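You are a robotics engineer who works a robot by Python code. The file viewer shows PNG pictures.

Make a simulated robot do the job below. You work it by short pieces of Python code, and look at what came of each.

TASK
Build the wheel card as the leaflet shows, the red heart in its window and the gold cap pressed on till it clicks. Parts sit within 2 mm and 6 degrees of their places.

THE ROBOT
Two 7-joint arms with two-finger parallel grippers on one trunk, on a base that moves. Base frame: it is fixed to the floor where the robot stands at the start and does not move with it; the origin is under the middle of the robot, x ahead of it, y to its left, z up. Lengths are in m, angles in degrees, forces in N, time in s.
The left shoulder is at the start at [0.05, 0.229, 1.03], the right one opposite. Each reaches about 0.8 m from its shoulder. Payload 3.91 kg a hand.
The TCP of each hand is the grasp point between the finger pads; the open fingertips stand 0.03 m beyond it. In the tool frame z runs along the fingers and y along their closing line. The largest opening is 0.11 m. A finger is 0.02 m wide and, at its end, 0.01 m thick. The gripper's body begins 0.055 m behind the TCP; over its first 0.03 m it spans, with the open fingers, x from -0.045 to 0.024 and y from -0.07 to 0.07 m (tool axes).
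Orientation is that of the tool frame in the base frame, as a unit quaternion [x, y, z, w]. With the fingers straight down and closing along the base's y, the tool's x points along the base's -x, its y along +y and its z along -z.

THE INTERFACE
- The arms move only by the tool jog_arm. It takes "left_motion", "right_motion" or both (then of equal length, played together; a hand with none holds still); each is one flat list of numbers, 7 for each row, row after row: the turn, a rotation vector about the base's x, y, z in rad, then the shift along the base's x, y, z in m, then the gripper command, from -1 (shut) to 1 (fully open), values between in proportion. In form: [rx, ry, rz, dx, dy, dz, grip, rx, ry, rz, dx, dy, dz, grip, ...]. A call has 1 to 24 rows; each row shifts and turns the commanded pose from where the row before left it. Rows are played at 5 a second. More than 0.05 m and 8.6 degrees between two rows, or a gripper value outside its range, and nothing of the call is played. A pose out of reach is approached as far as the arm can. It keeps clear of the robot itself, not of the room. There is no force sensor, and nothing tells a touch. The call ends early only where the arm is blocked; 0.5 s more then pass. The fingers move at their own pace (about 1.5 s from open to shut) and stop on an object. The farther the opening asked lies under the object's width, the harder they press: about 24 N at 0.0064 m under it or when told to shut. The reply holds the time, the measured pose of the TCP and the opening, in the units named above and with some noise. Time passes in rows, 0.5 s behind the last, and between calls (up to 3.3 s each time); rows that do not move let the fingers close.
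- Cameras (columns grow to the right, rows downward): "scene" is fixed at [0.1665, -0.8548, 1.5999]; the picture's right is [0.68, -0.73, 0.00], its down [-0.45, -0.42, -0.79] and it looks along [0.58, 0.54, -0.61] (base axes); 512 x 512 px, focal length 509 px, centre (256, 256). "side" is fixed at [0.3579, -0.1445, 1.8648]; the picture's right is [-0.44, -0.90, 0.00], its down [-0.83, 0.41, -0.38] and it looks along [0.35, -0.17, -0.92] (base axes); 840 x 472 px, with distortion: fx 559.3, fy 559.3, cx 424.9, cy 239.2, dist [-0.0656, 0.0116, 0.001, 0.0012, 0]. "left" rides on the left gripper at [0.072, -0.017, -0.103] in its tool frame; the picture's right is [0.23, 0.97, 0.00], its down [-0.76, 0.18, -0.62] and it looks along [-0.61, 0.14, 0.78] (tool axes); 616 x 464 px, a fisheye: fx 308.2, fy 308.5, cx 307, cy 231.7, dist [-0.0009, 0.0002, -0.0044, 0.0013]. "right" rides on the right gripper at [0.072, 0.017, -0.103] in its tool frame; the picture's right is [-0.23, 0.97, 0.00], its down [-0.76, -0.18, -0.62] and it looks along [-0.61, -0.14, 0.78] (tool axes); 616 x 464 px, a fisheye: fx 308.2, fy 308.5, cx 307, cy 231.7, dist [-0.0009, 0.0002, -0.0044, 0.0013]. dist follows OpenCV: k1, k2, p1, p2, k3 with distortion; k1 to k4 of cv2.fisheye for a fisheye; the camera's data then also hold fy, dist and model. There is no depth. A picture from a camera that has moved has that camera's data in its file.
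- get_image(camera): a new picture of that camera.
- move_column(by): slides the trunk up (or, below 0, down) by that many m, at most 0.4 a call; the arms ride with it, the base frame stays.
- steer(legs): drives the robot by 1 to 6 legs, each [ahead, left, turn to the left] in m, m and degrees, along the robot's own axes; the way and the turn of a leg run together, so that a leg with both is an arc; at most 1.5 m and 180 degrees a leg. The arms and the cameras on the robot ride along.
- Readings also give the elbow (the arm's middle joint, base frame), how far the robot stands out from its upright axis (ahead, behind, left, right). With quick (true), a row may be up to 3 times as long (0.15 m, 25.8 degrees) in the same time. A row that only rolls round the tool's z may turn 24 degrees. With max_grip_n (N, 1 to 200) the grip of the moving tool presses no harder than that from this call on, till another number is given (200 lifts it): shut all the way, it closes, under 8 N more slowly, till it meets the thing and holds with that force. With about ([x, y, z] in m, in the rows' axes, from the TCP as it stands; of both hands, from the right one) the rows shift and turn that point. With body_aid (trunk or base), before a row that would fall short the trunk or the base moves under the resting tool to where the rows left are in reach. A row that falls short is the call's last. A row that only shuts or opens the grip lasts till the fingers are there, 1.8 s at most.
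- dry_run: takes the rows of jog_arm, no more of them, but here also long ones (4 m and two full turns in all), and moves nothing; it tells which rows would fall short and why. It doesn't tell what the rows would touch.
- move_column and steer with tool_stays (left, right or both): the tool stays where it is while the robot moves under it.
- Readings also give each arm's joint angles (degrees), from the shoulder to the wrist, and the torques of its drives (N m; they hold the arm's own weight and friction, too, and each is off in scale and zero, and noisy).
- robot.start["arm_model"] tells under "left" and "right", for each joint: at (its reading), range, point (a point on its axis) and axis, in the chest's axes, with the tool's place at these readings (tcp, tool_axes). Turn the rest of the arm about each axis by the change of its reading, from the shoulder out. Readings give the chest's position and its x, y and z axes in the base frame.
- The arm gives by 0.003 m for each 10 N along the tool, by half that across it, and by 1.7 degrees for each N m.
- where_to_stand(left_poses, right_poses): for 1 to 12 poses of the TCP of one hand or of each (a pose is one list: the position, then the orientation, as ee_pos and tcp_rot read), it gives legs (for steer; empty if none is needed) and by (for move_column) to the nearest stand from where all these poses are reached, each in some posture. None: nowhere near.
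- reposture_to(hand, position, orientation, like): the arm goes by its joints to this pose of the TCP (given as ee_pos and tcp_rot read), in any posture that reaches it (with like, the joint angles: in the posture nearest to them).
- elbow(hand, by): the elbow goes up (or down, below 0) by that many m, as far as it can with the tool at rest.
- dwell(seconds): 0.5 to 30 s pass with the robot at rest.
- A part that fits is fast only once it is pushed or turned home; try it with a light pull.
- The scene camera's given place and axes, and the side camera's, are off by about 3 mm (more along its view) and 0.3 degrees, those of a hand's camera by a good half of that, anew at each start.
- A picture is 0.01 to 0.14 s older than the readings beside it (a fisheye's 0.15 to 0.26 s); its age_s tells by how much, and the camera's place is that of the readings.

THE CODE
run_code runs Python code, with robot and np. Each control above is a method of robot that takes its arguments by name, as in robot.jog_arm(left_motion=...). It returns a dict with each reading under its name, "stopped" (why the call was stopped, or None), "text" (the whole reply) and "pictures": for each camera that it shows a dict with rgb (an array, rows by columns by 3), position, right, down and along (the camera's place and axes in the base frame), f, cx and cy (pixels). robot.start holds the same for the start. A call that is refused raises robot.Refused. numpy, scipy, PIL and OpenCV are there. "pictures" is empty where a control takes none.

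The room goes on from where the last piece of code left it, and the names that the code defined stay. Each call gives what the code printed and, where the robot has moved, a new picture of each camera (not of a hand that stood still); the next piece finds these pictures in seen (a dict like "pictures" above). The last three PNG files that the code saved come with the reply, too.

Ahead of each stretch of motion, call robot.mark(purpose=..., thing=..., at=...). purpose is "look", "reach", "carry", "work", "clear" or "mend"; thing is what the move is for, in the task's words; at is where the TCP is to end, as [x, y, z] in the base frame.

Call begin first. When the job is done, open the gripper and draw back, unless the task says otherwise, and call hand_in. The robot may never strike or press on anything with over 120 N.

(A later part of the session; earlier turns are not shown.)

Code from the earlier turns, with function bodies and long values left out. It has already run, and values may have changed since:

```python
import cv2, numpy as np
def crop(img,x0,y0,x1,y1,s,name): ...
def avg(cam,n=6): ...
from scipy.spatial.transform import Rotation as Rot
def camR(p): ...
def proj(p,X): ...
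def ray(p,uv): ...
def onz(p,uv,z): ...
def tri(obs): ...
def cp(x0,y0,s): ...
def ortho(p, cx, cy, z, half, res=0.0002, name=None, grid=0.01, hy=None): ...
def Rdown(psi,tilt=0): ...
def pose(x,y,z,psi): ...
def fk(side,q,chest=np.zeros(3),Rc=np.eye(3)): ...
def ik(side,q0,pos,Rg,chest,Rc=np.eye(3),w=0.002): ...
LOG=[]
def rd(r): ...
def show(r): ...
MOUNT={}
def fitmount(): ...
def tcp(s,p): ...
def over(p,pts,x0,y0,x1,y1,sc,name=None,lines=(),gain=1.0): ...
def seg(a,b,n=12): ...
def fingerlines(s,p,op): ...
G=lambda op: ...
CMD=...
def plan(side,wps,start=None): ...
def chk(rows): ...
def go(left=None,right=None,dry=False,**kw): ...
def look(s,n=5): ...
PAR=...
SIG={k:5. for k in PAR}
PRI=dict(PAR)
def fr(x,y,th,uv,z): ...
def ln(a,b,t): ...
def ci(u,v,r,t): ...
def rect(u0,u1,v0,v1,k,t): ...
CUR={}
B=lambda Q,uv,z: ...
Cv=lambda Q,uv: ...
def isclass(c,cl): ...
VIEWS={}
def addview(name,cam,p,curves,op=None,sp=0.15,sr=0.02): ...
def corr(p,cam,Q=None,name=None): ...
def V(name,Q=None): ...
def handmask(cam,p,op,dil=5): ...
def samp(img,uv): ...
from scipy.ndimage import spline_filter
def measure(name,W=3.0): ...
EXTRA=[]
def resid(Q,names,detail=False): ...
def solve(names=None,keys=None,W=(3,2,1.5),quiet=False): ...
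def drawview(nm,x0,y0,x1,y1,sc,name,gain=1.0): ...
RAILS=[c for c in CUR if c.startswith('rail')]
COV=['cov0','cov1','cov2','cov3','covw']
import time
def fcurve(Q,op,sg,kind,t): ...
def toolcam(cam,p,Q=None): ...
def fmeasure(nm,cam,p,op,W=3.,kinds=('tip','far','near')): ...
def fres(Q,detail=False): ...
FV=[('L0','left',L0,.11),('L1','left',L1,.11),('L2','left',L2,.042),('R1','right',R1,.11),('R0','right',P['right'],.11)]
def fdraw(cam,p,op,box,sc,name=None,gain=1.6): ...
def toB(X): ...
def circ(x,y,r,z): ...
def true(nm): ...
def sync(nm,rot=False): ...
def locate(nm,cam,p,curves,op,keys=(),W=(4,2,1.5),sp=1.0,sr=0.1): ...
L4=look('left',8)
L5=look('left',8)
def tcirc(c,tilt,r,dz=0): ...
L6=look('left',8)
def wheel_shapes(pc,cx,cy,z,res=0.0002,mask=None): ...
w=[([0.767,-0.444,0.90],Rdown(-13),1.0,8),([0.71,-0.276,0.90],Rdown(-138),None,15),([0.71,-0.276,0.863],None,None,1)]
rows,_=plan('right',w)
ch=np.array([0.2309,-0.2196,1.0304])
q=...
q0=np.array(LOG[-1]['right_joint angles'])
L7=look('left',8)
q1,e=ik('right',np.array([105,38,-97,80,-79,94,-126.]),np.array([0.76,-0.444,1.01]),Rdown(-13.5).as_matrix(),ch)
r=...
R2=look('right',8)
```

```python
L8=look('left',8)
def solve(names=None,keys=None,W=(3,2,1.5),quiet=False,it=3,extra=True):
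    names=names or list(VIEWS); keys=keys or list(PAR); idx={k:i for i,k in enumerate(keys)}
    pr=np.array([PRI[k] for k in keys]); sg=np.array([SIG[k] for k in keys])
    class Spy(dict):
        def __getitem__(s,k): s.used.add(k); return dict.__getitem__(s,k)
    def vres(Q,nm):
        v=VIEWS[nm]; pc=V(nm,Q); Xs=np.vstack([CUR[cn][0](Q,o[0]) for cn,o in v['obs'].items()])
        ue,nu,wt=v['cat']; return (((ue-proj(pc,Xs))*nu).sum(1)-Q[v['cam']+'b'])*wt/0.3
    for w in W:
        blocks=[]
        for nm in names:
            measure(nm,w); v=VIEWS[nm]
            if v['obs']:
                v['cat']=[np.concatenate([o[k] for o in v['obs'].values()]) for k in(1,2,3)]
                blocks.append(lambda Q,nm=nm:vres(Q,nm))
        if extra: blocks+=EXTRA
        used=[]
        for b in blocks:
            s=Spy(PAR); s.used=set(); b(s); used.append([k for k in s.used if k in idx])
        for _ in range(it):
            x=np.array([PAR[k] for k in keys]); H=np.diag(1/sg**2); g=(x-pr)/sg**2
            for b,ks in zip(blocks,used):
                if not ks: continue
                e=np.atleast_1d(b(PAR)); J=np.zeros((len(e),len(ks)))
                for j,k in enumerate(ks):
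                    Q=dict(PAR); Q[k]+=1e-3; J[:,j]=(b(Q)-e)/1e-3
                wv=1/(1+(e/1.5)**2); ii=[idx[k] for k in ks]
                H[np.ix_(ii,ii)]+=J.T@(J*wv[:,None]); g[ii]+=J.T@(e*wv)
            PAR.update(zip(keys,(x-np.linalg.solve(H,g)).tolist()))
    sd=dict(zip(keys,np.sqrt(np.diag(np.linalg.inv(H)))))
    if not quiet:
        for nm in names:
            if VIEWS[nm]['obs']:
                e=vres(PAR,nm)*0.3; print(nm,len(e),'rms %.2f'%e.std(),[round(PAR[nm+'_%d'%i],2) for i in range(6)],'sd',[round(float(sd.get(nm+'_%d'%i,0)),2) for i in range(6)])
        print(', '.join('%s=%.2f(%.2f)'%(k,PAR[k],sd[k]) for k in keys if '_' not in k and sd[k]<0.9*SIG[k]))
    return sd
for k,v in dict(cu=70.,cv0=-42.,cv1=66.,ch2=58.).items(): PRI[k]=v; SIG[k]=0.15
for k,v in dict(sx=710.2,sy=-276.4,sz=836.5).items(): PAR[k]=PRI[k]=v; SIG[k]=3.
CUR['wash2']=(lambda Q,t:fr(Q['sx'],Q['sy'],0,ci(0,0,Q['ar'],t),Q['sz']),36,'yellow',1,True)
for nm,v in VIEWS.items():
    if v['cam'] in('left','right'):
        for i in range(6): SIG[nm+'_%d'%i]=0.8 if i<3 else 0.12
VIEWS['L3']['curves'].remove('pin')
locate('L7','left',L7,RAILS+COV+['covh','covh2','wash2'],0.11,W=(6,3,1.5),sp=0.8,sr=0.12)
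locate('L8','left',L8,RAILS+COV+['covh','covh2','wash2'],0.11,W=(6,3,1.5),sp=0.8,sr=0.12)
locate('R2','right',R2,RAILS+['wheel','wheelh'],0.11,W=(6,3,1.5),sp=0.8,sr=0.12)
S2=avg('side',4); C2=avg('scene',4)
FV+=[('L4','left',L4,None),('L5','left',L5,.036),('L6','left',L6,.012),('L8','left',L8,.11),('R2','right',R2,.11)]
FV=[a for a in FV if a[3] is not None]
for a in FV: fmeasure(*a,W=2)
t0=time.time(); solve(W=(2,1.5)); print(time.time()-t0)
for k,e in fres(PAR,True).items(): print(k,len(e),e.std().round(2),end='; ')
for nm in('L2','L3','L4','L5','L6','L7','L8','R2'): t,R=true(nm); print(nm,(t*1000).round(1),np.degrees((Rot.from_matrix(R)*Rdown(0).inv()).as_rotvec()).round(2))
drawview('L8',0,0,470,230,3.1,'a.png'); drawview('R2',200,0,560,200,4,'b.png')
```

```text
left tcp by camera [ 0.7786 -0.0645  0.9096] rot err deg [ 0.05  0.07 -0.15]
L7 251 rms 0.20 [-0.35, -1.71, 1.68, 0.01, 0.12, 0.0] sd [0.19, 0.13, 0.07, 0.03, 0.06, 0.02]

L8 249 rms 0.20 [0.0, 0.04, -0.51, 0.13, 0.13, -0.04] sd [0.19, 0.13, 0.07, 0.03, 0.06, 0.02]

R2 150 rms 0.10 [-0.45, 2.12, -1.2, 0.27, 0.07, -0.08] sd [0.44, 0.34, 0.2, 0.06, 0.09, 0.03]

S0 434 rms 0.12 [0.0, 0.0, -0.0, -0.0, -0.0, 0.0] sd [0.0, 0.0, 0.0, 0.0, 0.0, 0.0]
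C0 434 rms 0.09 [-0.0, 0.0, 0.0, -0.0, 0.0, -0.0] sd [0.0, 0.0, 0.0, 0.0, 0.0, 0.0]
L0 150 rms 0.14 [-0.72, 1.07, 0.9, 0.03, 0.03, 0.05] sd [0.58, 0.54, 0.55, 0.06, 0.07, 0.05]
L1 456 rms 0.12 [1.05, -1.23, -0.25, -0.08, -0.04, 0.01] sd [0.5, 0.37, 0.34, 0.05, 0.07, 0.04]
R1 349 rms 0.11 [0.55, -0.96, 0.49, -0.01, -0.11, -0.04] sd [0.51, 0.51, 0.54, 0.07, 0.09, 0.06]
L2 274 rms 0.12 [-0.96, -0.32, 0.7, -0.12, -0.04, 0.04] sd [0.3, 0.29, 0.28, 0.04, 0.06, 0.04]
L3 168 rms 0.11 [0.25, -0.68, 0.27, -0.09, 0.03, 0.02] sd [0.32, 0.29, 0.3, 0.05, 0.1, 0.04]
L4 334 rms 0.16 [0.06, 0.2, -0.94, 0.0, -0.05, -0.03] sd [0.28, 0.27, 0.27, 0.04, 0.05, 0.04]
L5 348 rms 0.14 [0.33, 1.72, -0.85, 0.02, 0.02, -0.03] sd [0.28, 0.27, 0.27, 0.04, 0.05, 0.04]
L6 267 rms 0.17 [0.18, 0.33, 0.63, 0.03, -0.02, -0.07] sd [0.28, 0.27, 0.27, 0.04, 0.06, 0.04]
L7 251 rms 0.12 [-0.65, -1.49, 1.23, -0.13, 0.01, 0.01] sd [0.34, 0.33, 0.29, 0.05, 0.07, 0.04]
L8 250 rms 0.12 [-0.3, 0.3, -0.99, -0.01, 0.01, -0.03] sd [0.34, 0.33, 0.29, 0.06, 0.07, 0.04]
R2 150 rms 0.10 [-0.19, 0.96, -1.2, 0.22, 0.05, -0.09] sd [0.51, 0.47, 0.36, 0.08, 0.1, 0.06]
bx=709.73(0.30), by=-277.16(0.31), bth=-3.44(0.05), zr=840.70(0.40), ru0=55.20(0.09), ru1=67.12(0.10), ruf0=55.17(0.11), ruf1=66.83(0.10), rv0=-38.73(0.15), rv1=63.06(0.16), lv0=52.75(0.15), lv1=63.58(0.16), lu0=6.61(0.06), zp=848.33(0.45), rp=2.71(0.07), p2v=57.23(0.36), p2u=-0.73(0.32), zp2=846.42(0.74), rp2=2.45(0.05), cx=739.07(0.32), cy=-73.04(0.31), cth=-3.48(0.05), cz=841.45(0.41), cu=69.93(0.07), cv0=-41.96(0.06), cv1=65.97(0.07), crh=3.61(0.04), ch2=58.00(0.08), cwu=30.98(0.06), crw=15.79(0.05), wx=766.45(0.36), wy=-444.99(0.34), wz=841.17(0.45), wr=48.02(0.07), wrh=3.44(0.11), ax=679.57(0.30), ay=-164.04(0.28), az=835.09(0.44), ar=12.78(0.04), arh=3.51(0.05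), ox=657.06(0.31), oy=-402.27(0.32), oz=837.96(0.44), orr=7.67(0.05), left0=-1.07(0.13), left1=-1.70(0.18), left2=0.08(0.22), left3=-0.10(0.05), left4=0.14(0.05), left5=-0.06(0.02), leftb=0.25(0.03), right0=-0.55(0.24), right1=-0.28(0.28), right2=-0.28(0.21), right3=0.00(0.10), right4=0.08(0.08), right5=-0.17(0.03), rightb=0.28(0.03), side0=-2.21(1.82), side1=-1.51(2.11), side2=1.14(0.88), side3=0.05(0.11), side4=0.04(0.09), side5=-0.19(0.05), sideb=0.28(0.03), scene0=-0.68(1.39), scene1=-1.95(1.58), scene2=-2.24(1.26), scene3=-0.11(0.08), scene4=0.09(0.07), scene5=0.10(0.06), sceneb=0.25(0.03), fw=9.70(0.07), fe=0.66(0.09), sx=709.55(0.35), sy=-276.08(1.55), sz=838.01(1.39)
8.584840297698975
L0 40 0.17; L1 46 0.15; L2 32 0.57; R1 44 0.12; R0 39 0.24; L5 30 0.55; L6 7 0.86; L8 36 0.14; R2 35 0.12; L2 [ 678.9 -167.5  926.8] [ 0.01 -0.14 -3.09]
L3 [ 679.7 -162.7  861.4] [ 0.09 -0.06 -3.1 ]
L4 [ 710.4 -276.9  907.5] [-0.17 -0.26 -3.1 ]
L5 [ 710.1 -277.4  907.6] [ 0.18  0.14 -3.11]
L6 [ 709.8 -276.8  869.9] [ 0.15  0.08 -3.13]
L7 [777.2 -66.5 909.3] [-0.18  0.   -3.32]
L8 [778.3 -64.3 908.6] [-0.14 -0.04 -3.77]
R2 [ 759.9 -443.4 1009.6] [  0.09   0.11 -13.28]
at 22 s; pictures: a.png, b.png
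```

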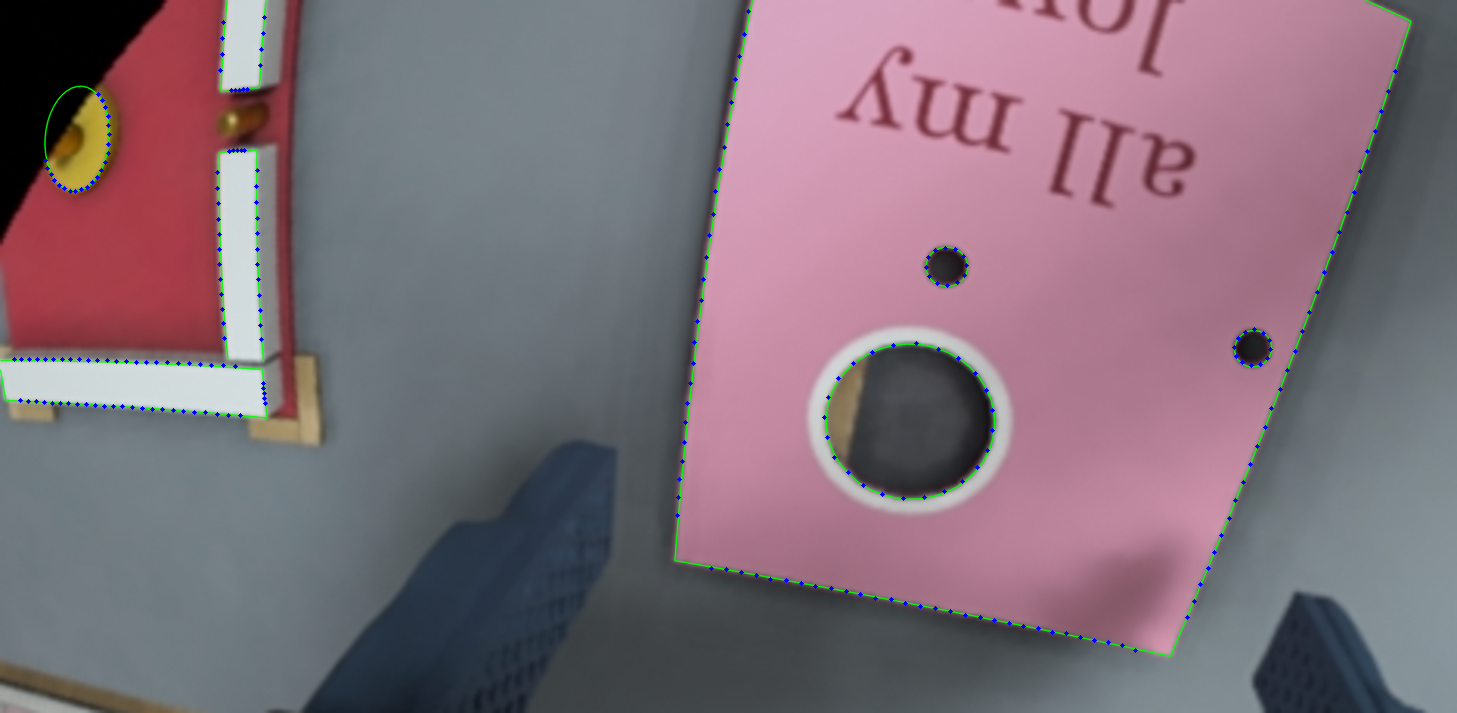

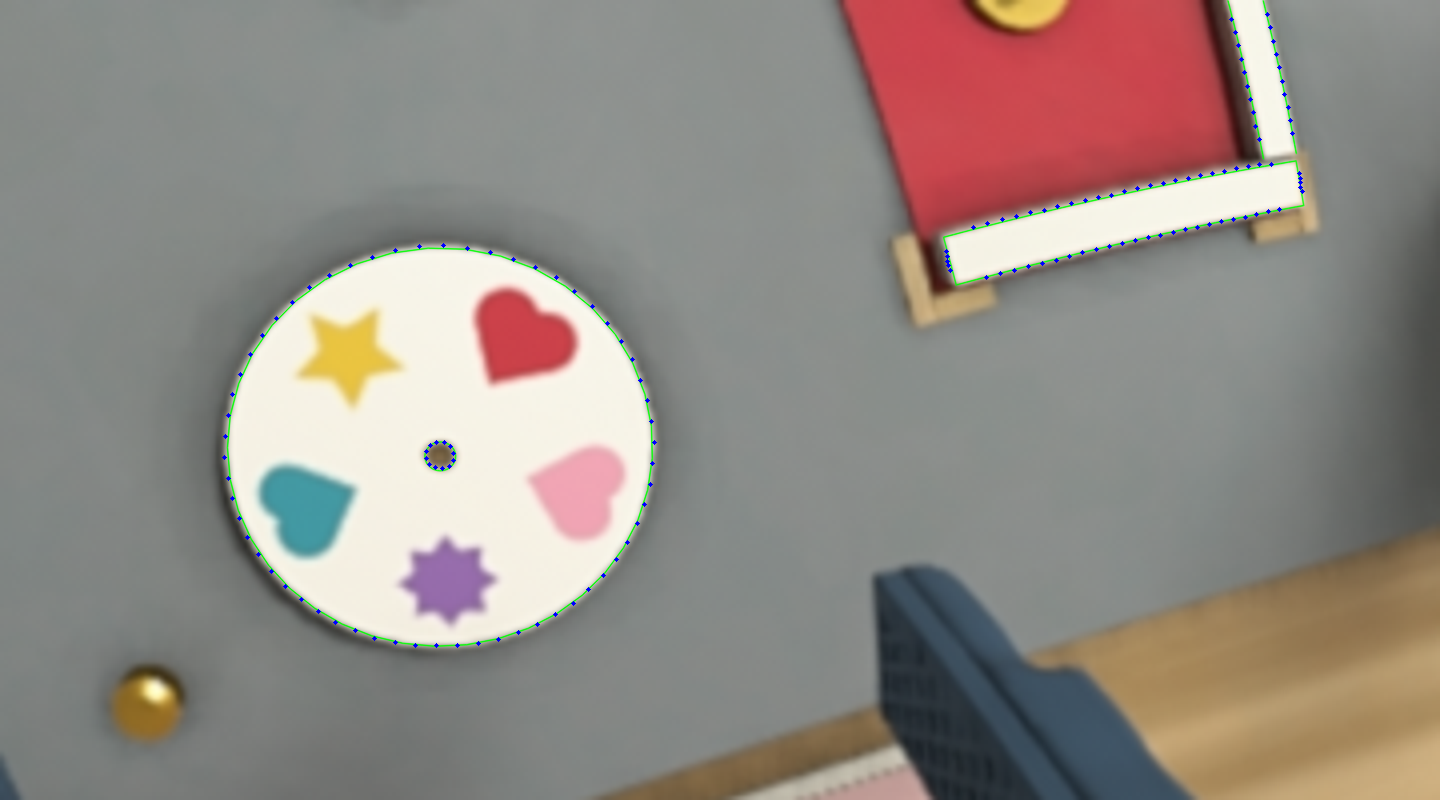

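```python
sync('R2')
wx,wy=PAR['wx']/1000,PAR['wy']/1000
r=go(right=[([wx,wy,0.895],Rot.from_rotvec(np.radians([-.05,-.05,-.2]))*Rdown(-13.5),None,5),([wx,wy,0.8642],None,None,4),(None,None,None,1)])
R3=look('right',8)
locate('R3','right',R3,RAILS+['wheel','wheelh'],0.11,W=(6,3,1.5),sp=0.8,sr=0.12)
t,R=true('R3'); print((t*1000).round(1),np.degrees((Rot.from_matrix(R)*Rdown(0).inv()).as_rotvec()).round(2))
print('wheel in tool',(R.T@(np.array([wx,wy,PAR['wz']/1000])-t)*1000).round(2))
drawview('R3',120,60,616,300,3,'a.png')
over(R3,[],140,180,260,290,9,name='b.png',gain=1.3);
```

```text
sync right cmd [ 0.76  -0.444  1.01 ] true [ 0.7599 -0.4434  1.0096] rot [0.1  0.1  0.22]
right n=10 maxd=0.0313 maxr=0.1
stopped: None t 23.9
right cmd [ 0.7664 -0.445   0.8642] read [0.7669, -0.4457, 0.8642] [0.12, 0.993, -0.001, -0.002] open 0.1102 q [97.4, 39.7, -96.9, 81.7, -83.9, 88.9, -124.5] tq [13.99, -0.53, 5.76, -0.63, -0.05, -0.09, 0.03]
right tcp by camera [ 0.7656 -0.4448  0.8658] rot err deg [ 0.01  0.33 -0.09]
R3 107 rms 0.12 [0.87, -0.87, -0.15, 0.06, -0.09, 0.11] sd [0.2, 0.22, 0.16, 0.07, 0.09, 0.04]

[ 766.7 -445.5  865.7] [  0.     0.19 -13.68]
wheel in tool [ 0.27  0.41 24.54]
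at 24 s; pictures: scene, right, side, a.png, b.png
```

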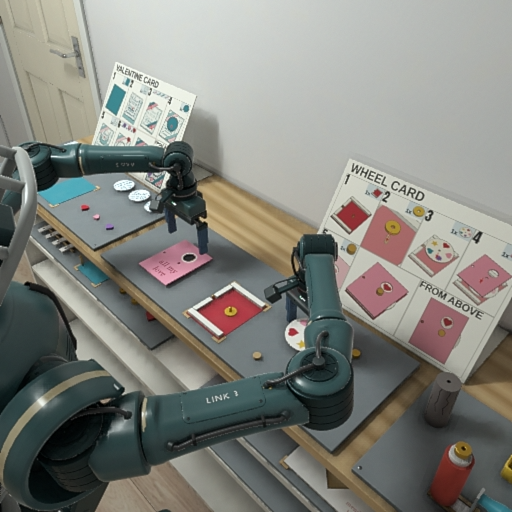

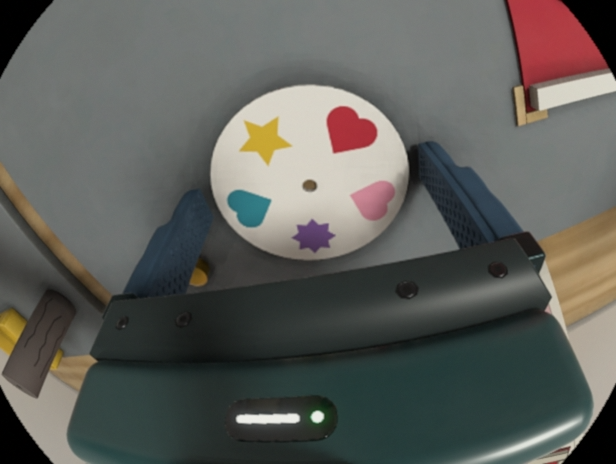

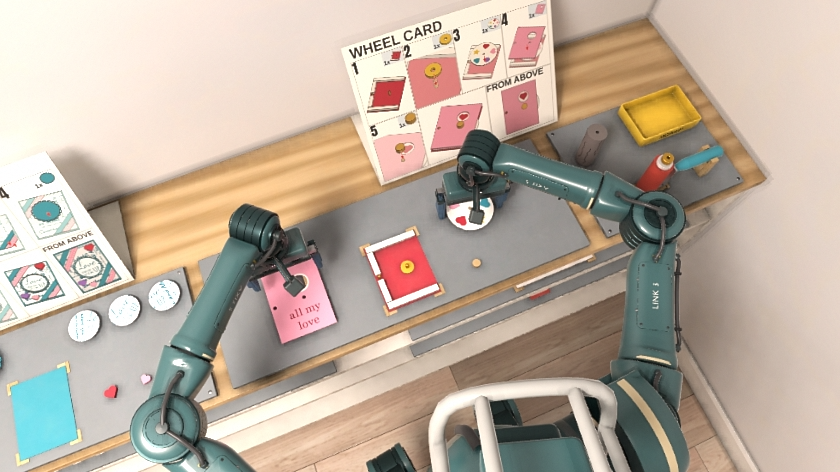

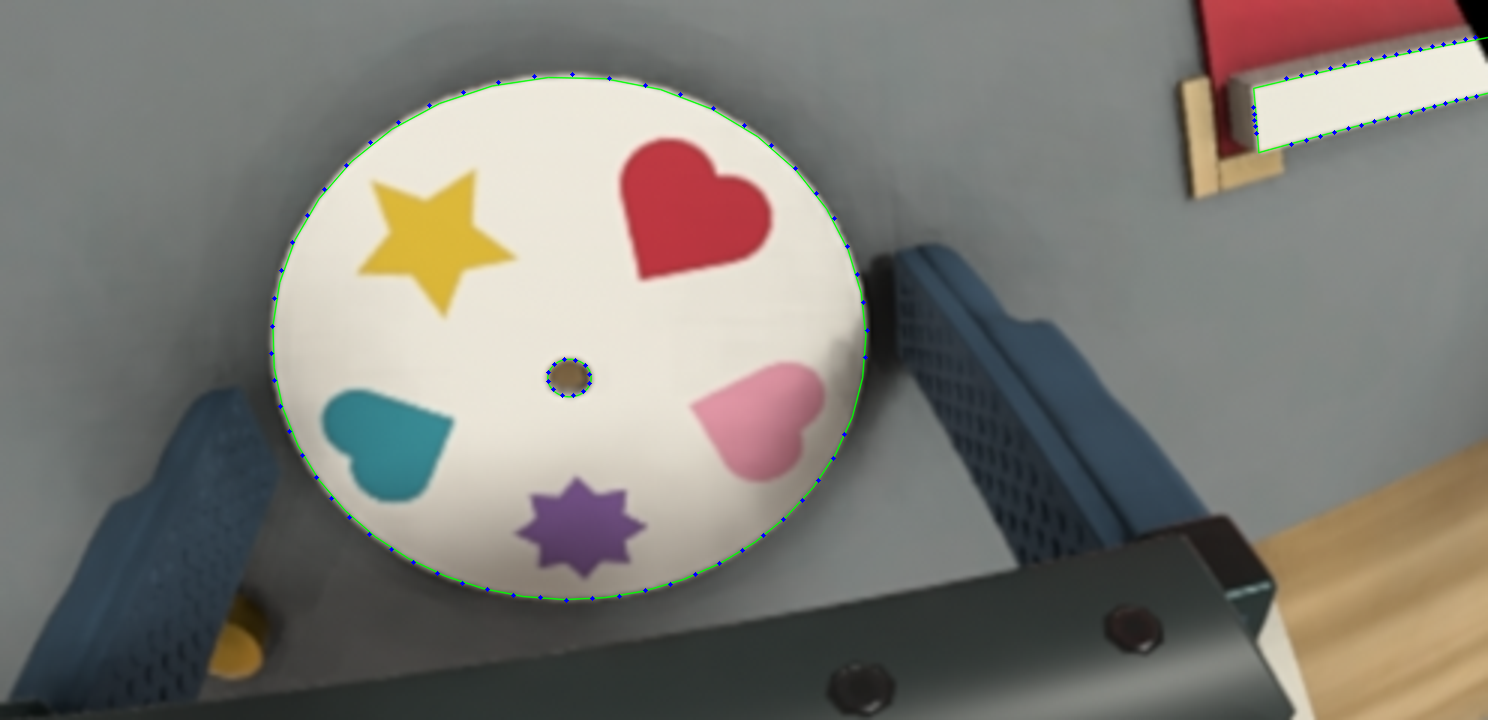

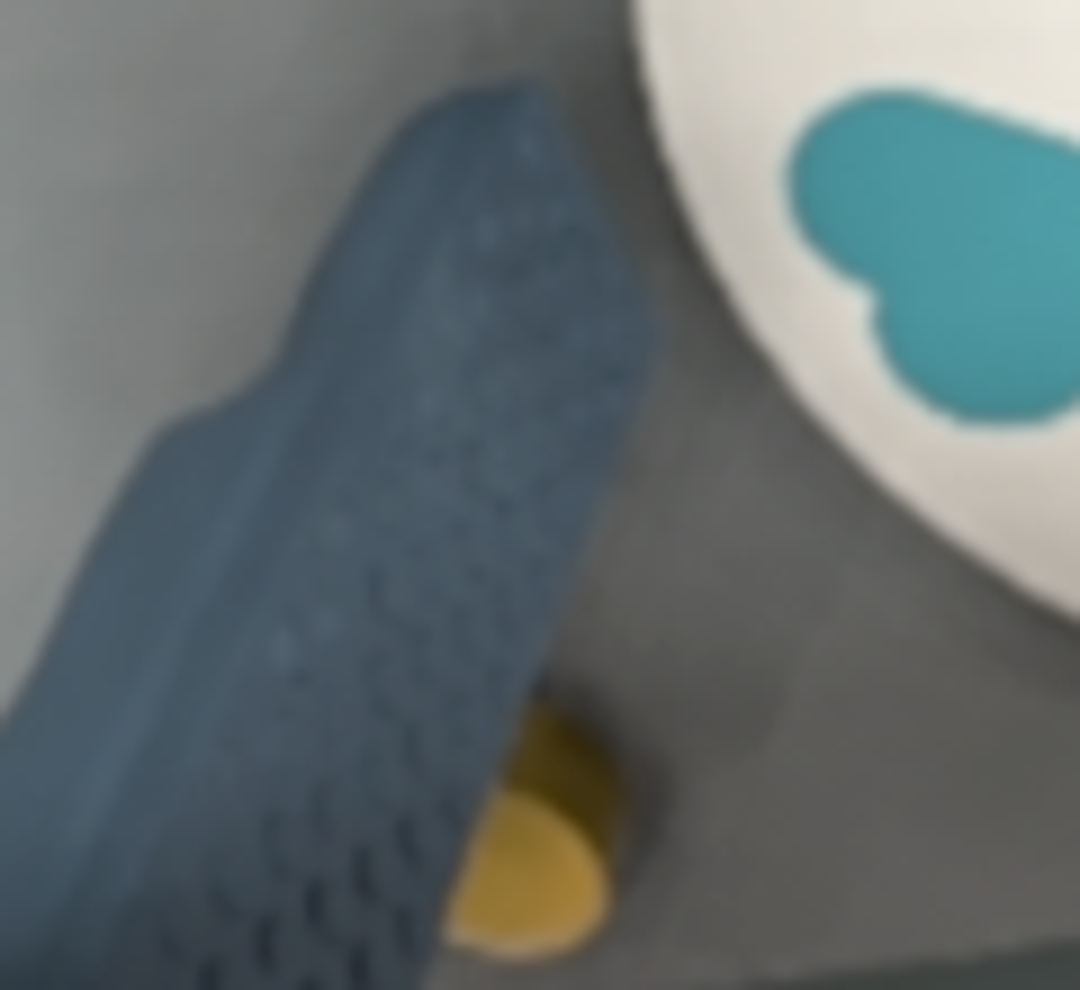

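```python
sync('R3')
r=go(right=[([0.7665,-0.4451,0.8640],None,G(0.104),1),(None,None,-1.0,1),(None,None,-1.0,1)],max_grip_n=8)
R4=look('right',8)
# the wheel as held: pose in the tool frame
for k,v,s in (('hx',0.,3.),('hy',0.,3.),('hz',23.,3.),('ha',0.,5.),('hb',0.,5.),('hc',0.,5.)): PAR[k]=PRI[k]=v; SIG[k]=s
RD=Rdown(0).as_matrix()
def heldview(nm,cam,p,curves,op):
    # a view in a pseudo world: tool pointing down at the origin with psi=0
    Rm,tm=MOUNT[cam]; q=dict(p); Rw=RD@Rm; q.update(position=RD@tm,right=Rw[:,0],down=Rw[:,1],along=Rw[:,2])
    addview(nm,cam,q,curves,op,sp=1e-4,sr=1e-5)
def H(Q,uv,dz=0.):
    Rh=Rot.from_rotvec(np.radians([Q['ha'],Q['hb'],0]))*Rot.from_rotvec([0,0,np.radians(Q['hc'])])
    return (Rh.apply(np.c_[uv,np.full(len(uv),dz)])+[Q['hx'],Q['hy'],-Q['hz']])/1000
CUR['hwheel']=(lambda Q,t:H(Q,ci(0,0,Q['wr'],t)),90,'white',1,True)
CUR['hwheelh']=(lambda Q,t:H(Q,ci(0,0,Q['wrh'],t)),24,'white',-1,True)
def held(nm,cam,p,curves,op,keys=('hx','hy','hz','ha','hb')):
    heldview(nm,cam,p,curves,op); solve([nm],list(keys),W=(5,2,1.5),extra=False); HV[nm]=VIEWS.pop(nm); return {k:PAR[k] for k in ('hx','hy','hz','ha','hb','hc')}
HV={}
held('hR3','right',R3,['hwheel','hwheelh'],0.11)
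held('hR4','right',R4,['hwheel','hwheelh'],0.096)
over(R4,[],160,70,480,280,4.5,name='a.png',gain=1.2);
```

```text
sync right cmd [ 0.7664 -0.445   0.8642] true [ 0.7667 -0.4455  0.8657] rot [0.08 0.24 0.02]
right n=3 maxd=0.0018 maxr=0.0
stopped: None t 25.5
right cmd [ 0.7665 -0.4451  0.864 ] read [0.7671, -0.4458, 0.8632] [0.12, 0.993, -0.001, -0.002] open 0.0958 q [97.2, 39.7, -96.9, 81.8, -84.1, 88.7, -124.4] tq [14.46, -0.91, 5.9, -0.81, 0.02, -0.02, 0.02]
right tcp by camera [ 0.7671 -0.4449  0.8627] rot err deg [-0.04  0.19 -0.14]
hR3 111 rms 0.13 [0.0, 0.0, 0.0, 0.0, 0.0, 0.0] sd [0.0, 0.0, 0.0, 0.0, 0.0, 0.0]
hx=-0.26(0.04), hy=0.46(0.03), hz=24.54(0.08), ha=-0.19(0.10), hb=-0.14(0.12)
hR4 82 rms 0.12 [0.0, 0.0, 0.0, 0.0, 0.0, 0.0] sd [0.0, 0.0, 0.0, 0.0, 0.0, 0.0]
hx=-0.04(0.05), hy=-0.11(0.04), hz=20.89(0.11), ha=-0.21(0.11), hb=-0.29(0.16)
at 26 s; pictures: scene, right, side, a.png
```

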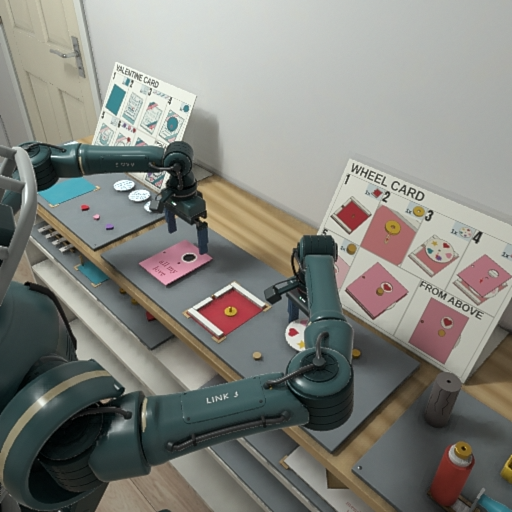

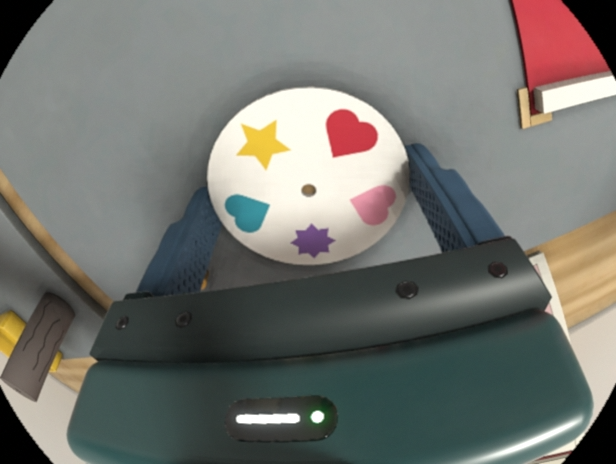

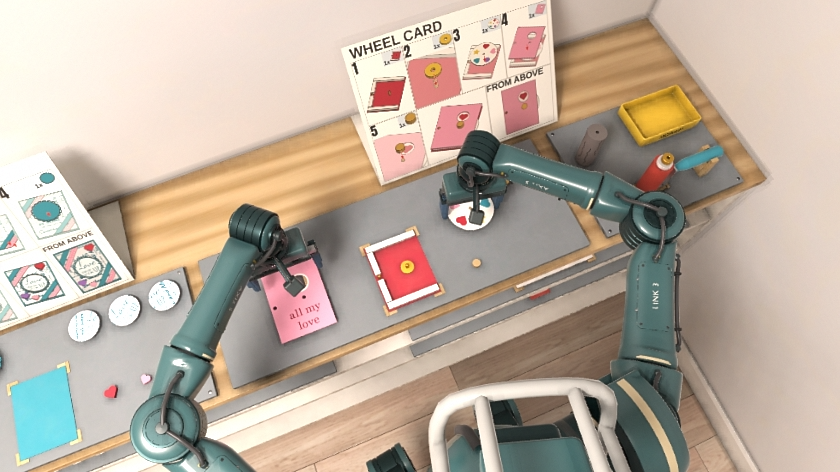

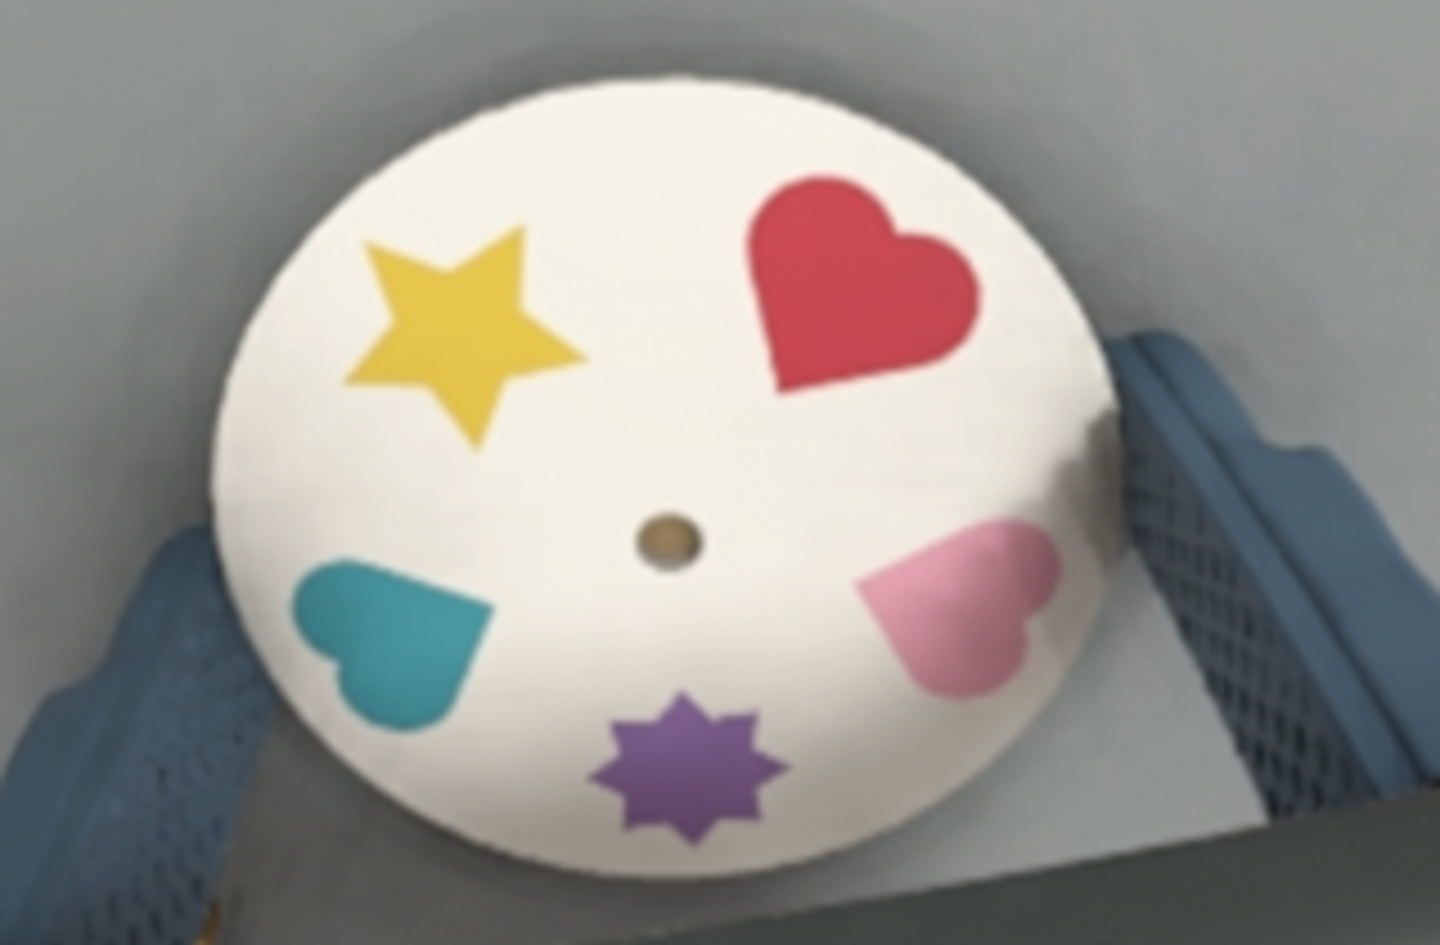

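```python
pc=corr(HV['hR4']['p'],'right')
sh=wheel_shapes(pc,PAR['hx']/1000,PAR['hy']/1000,-PAR['hz']/1000); print(sh)
def heart(sh):
    off={'red':0,'yellow':72,'teal':144,'purple':216,'pink':288}
    a=np.array([sh[k][0]-off[k] for k in sh]); a=(a-a[0]+180)%360-180+a[0]; return np.median(a),a
hd,_=heart(sh); psiF=PAR['bth']-hd; print(hd,_,psiF)
locate('R4','right',R4,RAILS+['wheel','wheelh'],0.096,W=(6,3,1.5),sp=0.8,sr=0.12)
sync('R4')
px,py=PAR['bx']/1000,PAR['by']/1000
p0=CMD['right'][0]
rows,end=plan('right',[([p0[0],p0[1]+0.001,0.889],None,None,4),([0.735,-0.35,0.897],None,None,7),([px,py-0.002,0.889],None,None,7),([px,py,0.877],None,None,4),(None,None,None,2)])
turn=psiF-(-13.68)
prof=np.array([0,0,1.5,4,6.5]+[8.3]*12+[6.5,4,2,0.9,0,0,0]); prof=prof*turn/prof.sum()
rows[:,2]=np.radians(prof); print(chk(rows),turn)
end[1]=Rot.from_rotvec([0,0,np.radians(turn)])*CMD['right'][1]
print(robot.dry_run(right_motion=[float(x) for x in rows.ravel()])['text'])
```

```text
{'red': (np.float64(135.2), np.float64(33.0), 333), 'yellow': (np.float64(-152.4), np.float64(31.0), 248), 'teal': (np.float64(-80.4), np.float64(33.3), 321), 'purple': (np.float64(-8.9), np.float64(31.2), 264), 'pink': (np.float64(63.1), np.float64(33.1), 322)}
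135.2 [135.2 135.6 135.6 135.1 135.1] -138.63546679561452
R4 84 rms 0.13 [-0.6, -0.12, -0.85, -0.0, -0.01, 0.12] sd [0.21, 0.23, 0.18, 0.07, 0.1, 0.04]

sync right cmd [ 0.7665 -0.4451  0.864 ] true [ 0.7666 -0.4449  0.8619] rot [-0.04  0.18 -0.02]
n=24 maxd=0.0187 maxr=8.3 -124.95546679561451
every row is in reach
at 26 s; pictures: scene, side
```

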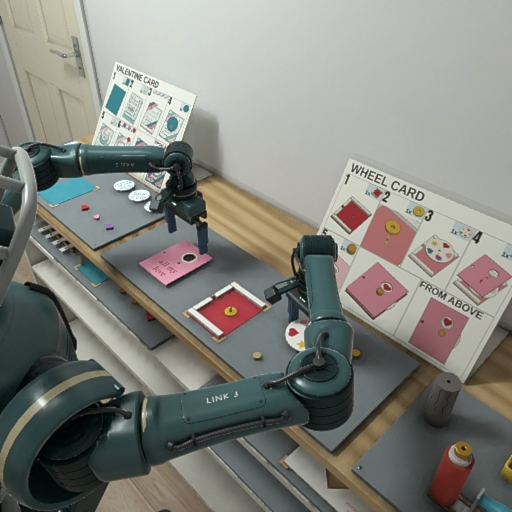

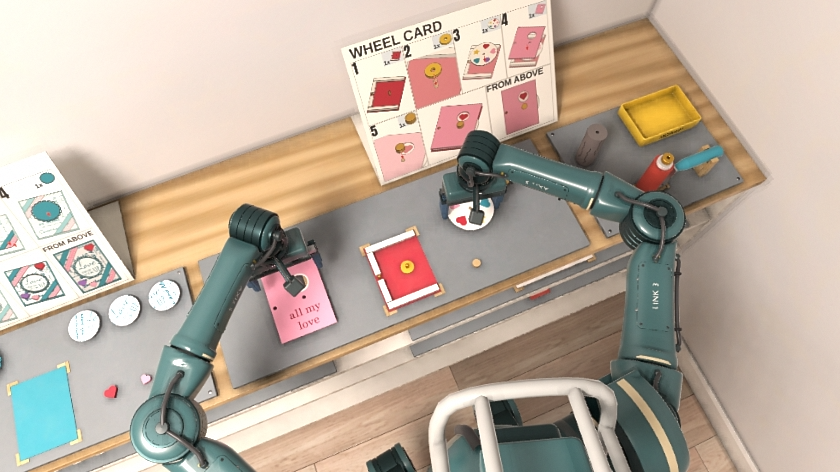

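```python
robot.mark(purpose='carry',thing='wheel',at=[round(px,4),round(py,4),0.864])
r=robot.jog_arm(right_motion=[float(x) for x in rows.ravel()]); LOG.append(r); CMD['right']=end
print(r['stopped'],r['right_ee_pos'],r['right_tcp_rot'],r['right_opening'],r['right_joint angles'])
R5=look('right',8)
h5=held('hR5','right',R5,['hwheel','hwheelh'],0.096)
over(R5,[],0,0,616,330,2.4,name='a.png',gain=1.2)
over(R5,[],285,168,335,212,20,name='b.png',gain=1.2);
```

```text
None [0.7101, -0.2785, 0.8772] [0.936, 0.353, -0.001, -0.001] 0.0958 [103.0, 21.4, -100.8, 88.9, -77.6, 84.4, 24.5]
right tcp by camera [ 0.7105 -0.278   0.8784] rot err deg [-0.04  0.07 -0.05]
hR5 77 rms 0.16 [0.0, 0.0, 0.0, 0.0, 0.0, 0.0] sd [0.0, 0.0, 0.0, 0.0, 0.0, 0.0]
hx=-0.13(0.05), hy=-0.15(0.04), hz=20.50(0.12), ha=-0.04(0.13), hb=0.30(0.16)
at 30 s; pictures: scene, right, side, a.png, b.png
```

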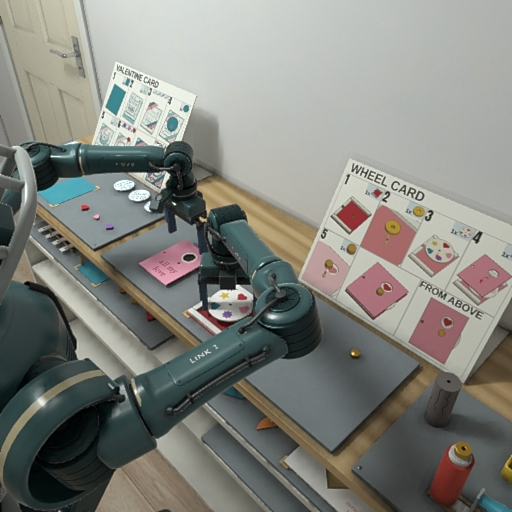

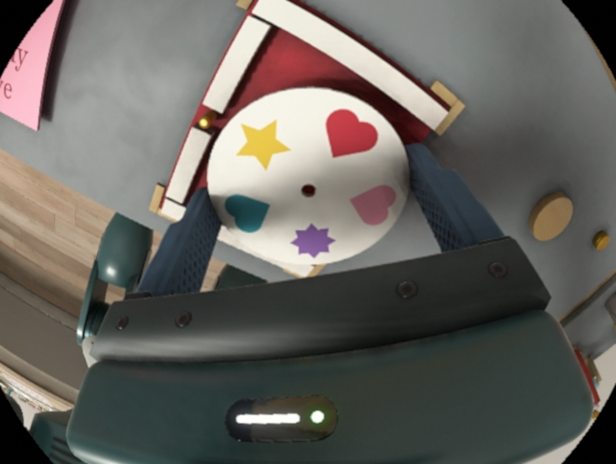

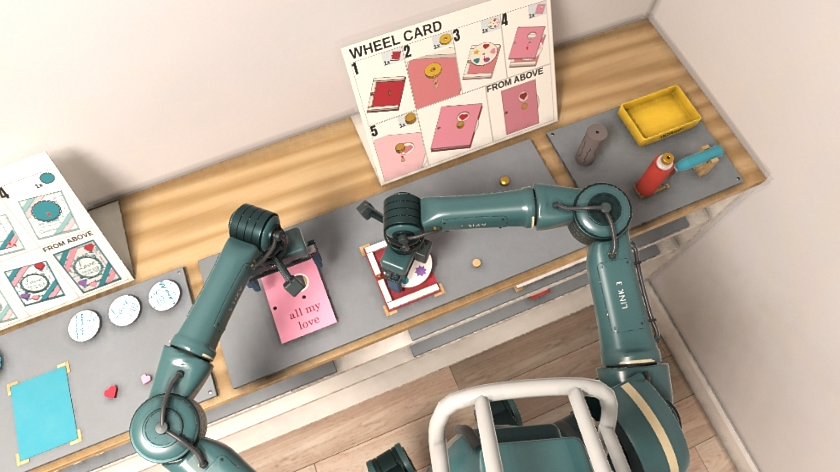

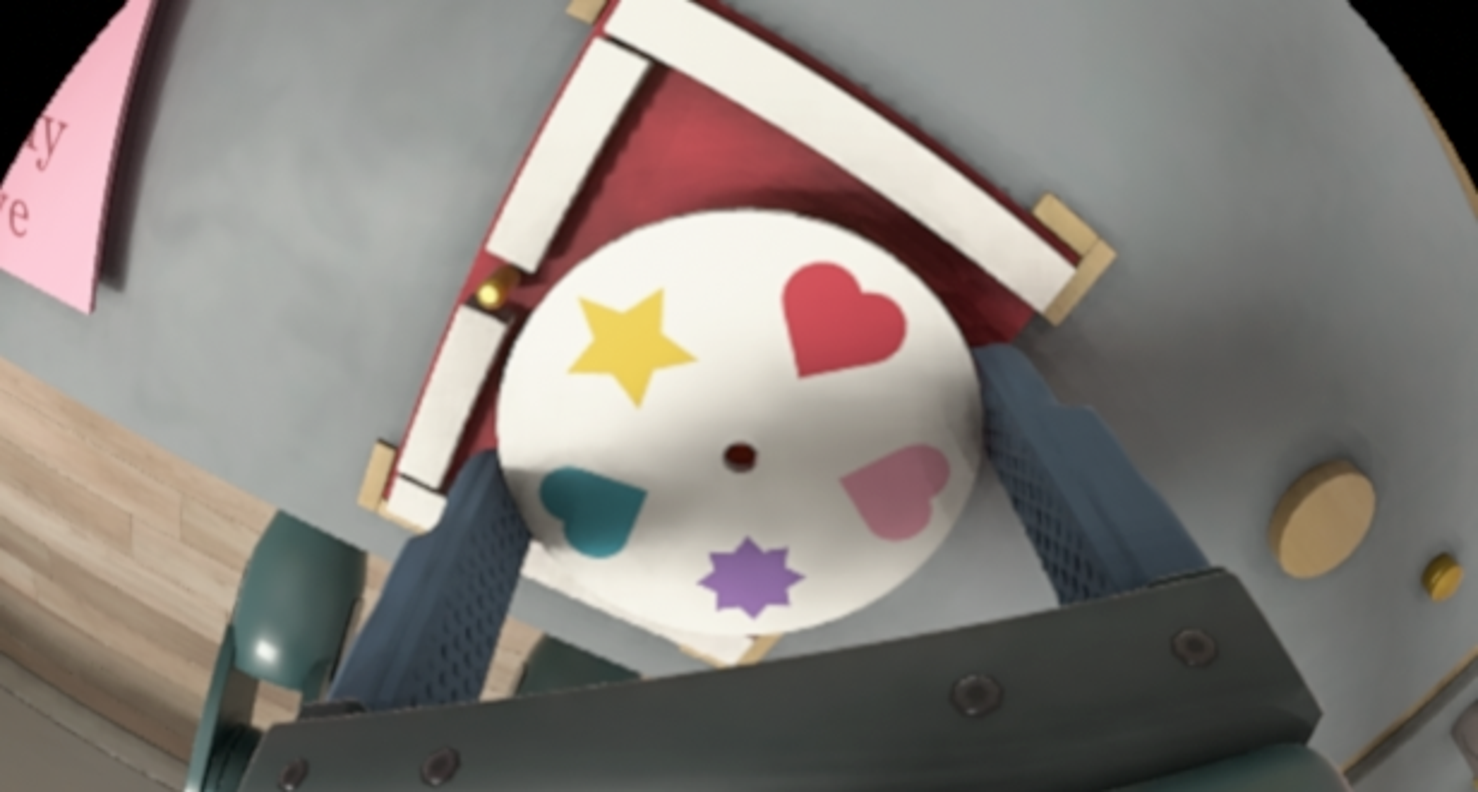

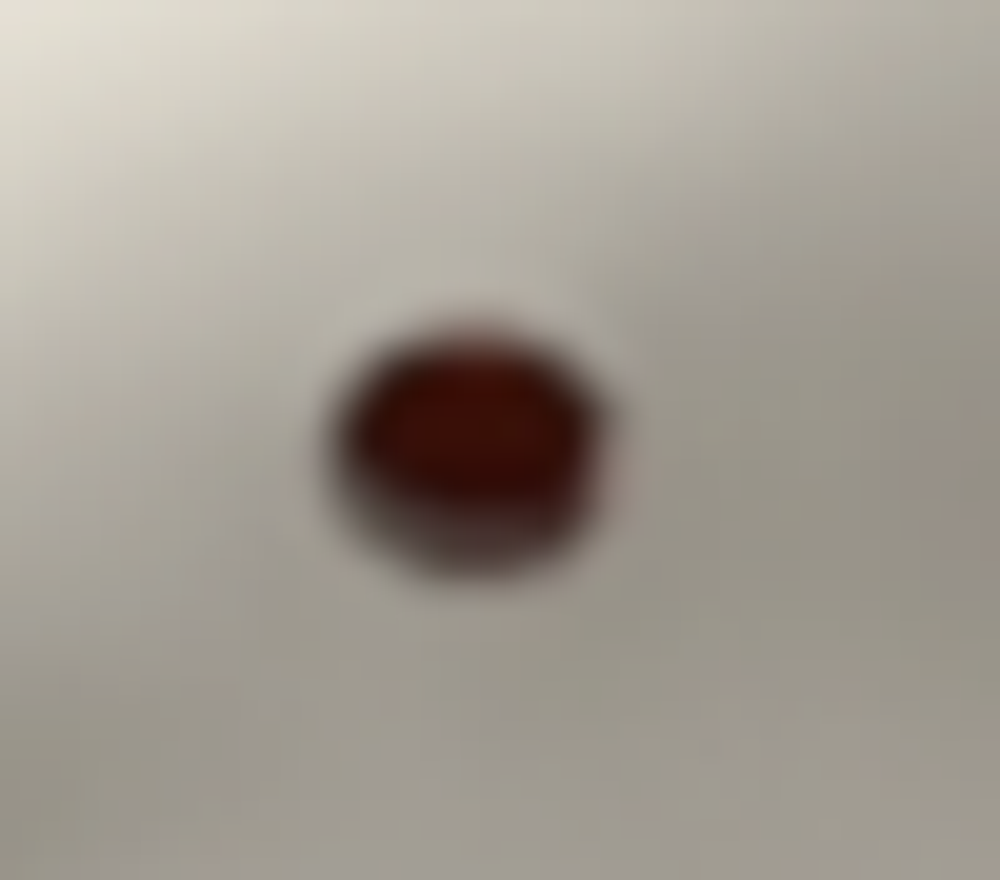

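```python
def locate_masked(nm,cam,p,curves,op,poly_world_tool=None,W=(6,3,1.5),keys=()):
    addview(nm,cam,p,curves,op,sp=1.0,sr=0.15); v=VIEWS[nm]
    v['img']=np.stack([spline_filter(p['rgb'][...,c].astype(float),3) for c in range(3)],-1); m=handmask(cam,p,op)
    if poly_world_tool is not None:
        m2=np.zeros_like(m); cv2.fillPoly(m2,[np.round(poly_world_tool).astype(np.int32)],1); m|=cv2.dilate(m2,np.ones((9,9),np.uint8))
    yy,xx=np.mgrid[:m.shape[0],:m.shape[1]]; m[np.hypot(xx-307,yy-231.7)>325]=1
    v['mask']=m
    solve([nm],[nm+'_%d'%i for i in range(6)]+list(keys),W=W,extra=False)
def heldworld(nm,uv,dz=0.):
    t,R=true(nm); return (t+(H(PAR,np.atleast_2d(uv),dz)@RD)@R.T)*1000
pc=corr(HV['hR5']['p'],'right'); poly=proj(pc,CUR['hwheel'][0](PAR,np.linspace(0,1,60)))
locate_masked('R5','right',R5,RAILS+['cov0','cov3'],0.096,poly)
t,R=true('R5'); print((t*1000).round(2),np.degrees((Rot.from_matrix(R)*CMD['right'][1].inv()).as_rotvec()).round(2),CMD['right'][0])
PIN=B(PAR,[[-0.06,0.16]],PAR['zp'])[0]*1000
print('hole',heldworld('R5',[0,0],-3).round(2),'pin',PIN.round(2))
drawview('R5',0,0,616,330,2.4,'a.png')
sh=wheel_shapes(pc,PAR['hx']/1000,PAR['hy']/1000,-PAR['hz']/1000); hd,_=heart(sh)
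print('heart',hd+np.degrees((Rot.from_matrix(R)*Rdown(0).inv()).as_rotvec())[2],PAR['bth'])
```

```text
R5 134 rms 0.20 [-0.85, 0.84, -0.46, 0.04, 0.17, 0.05] sd [0.19, 0.16, 0.11, 0.05, 0.08, 0.03]

[ 709.42 -277.13  878.1 ] [-0.    0.24 -0.  ] [ 0.70973162 -0.27715889  0.877     ]
hole [[ 709.3  -276.92  854.59]] pin [ 709.68 -277.    848.33]
heart -3.358935999306169 -3.435466795614525
at 30 s; pictures: a.png
```

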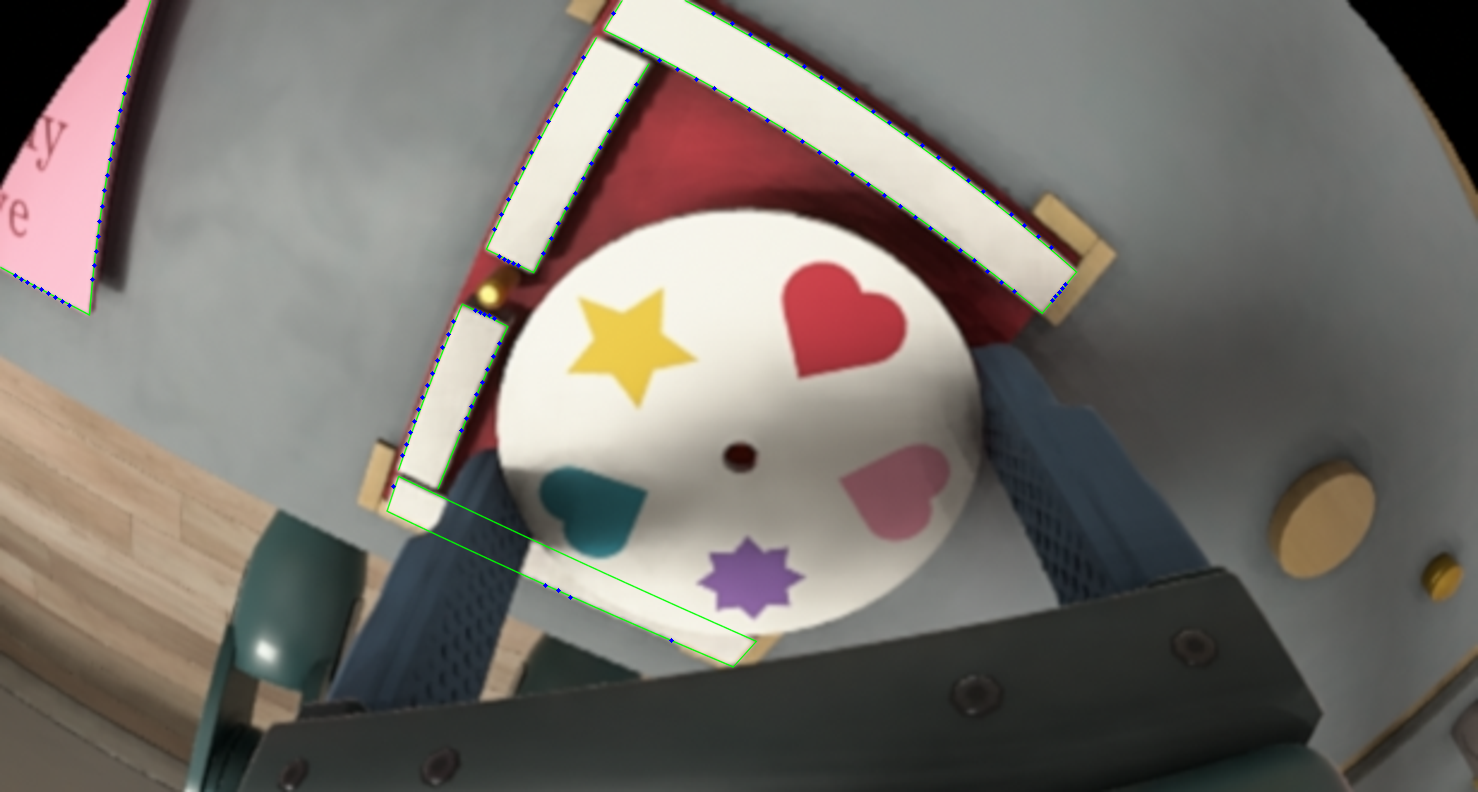

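```python
sync('R5')
p0=CMD['right'][0].copy()
r=go(right=[(p0+[0.0004,-0.0001,-0.004],None,None,2),(p0+[0.0004,-0.0001,-0.0085],None,None,3),(None,None,None,1)])
R6=look('right',8)
h6=held('hR6','right',R6,['hwheel'],0.096)
locate_masked('R6','right',R6,RAILS+['cov0','cov3'],0.096,poly)
print(true('R6')[0]*1000,'hole',heldworld('R6',[0,0],-3).round(2),'pin',PIN.round(2))
over(R6,[],285,168,335,212,20,name='b.png',gain=1.2);
```

```text
sync right cmd [ 0.7097 -0.2772  0.877 ] true [ 0.7094 -0.2771  0.8781] rot [-0.    0.24 -0.  ]
right n=6 maxd=0.0024 maxr=0.0
stopped: None t 31.7
right cmd [ 0.7098 -0.2772  0.8696] read [0.7093, -0.278, 0.8699] [0.936, 0.353, -0.002, -0.001] open 0.0958 q [102.3, 21.4, -101.3, 89.0, -78.2, 83.7, 24.6] tq [14.41, -0.2, 6.09, -1.32, -0.02, -0.07, 0.02]
right tcp by camera [ 0.7108 -0.2772  0.8704] rot err deg [-0.03  0.17  0.05]
hR6 57 rms 0.20 [0.0, 0.0, 0.0, 0.0, 0.0, 0.0] sd [0.0, 0.0, 0.0, 0.0, 0.0, 0.0]
hx=-0.13(0.05), hy=-0.13(0.06), hz=20.59(0.16), ha=-0.11(0.13), hb=0.13(0.24)
R6 134 rms 0.20 [-0.72, -0.01, -0.57, -0.01, 0.18, -0.02] sd [0.15, 0.14, 0.1, 0.05, 0.06, 0.03]

[ 709.76389318 -277.16594864  870.03244849] hole [[ 709.61 -276.99  846.45]] pin [ 709.68 -277.    848.33]
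at 32 s; pictures: scene, right, side, b.png
```

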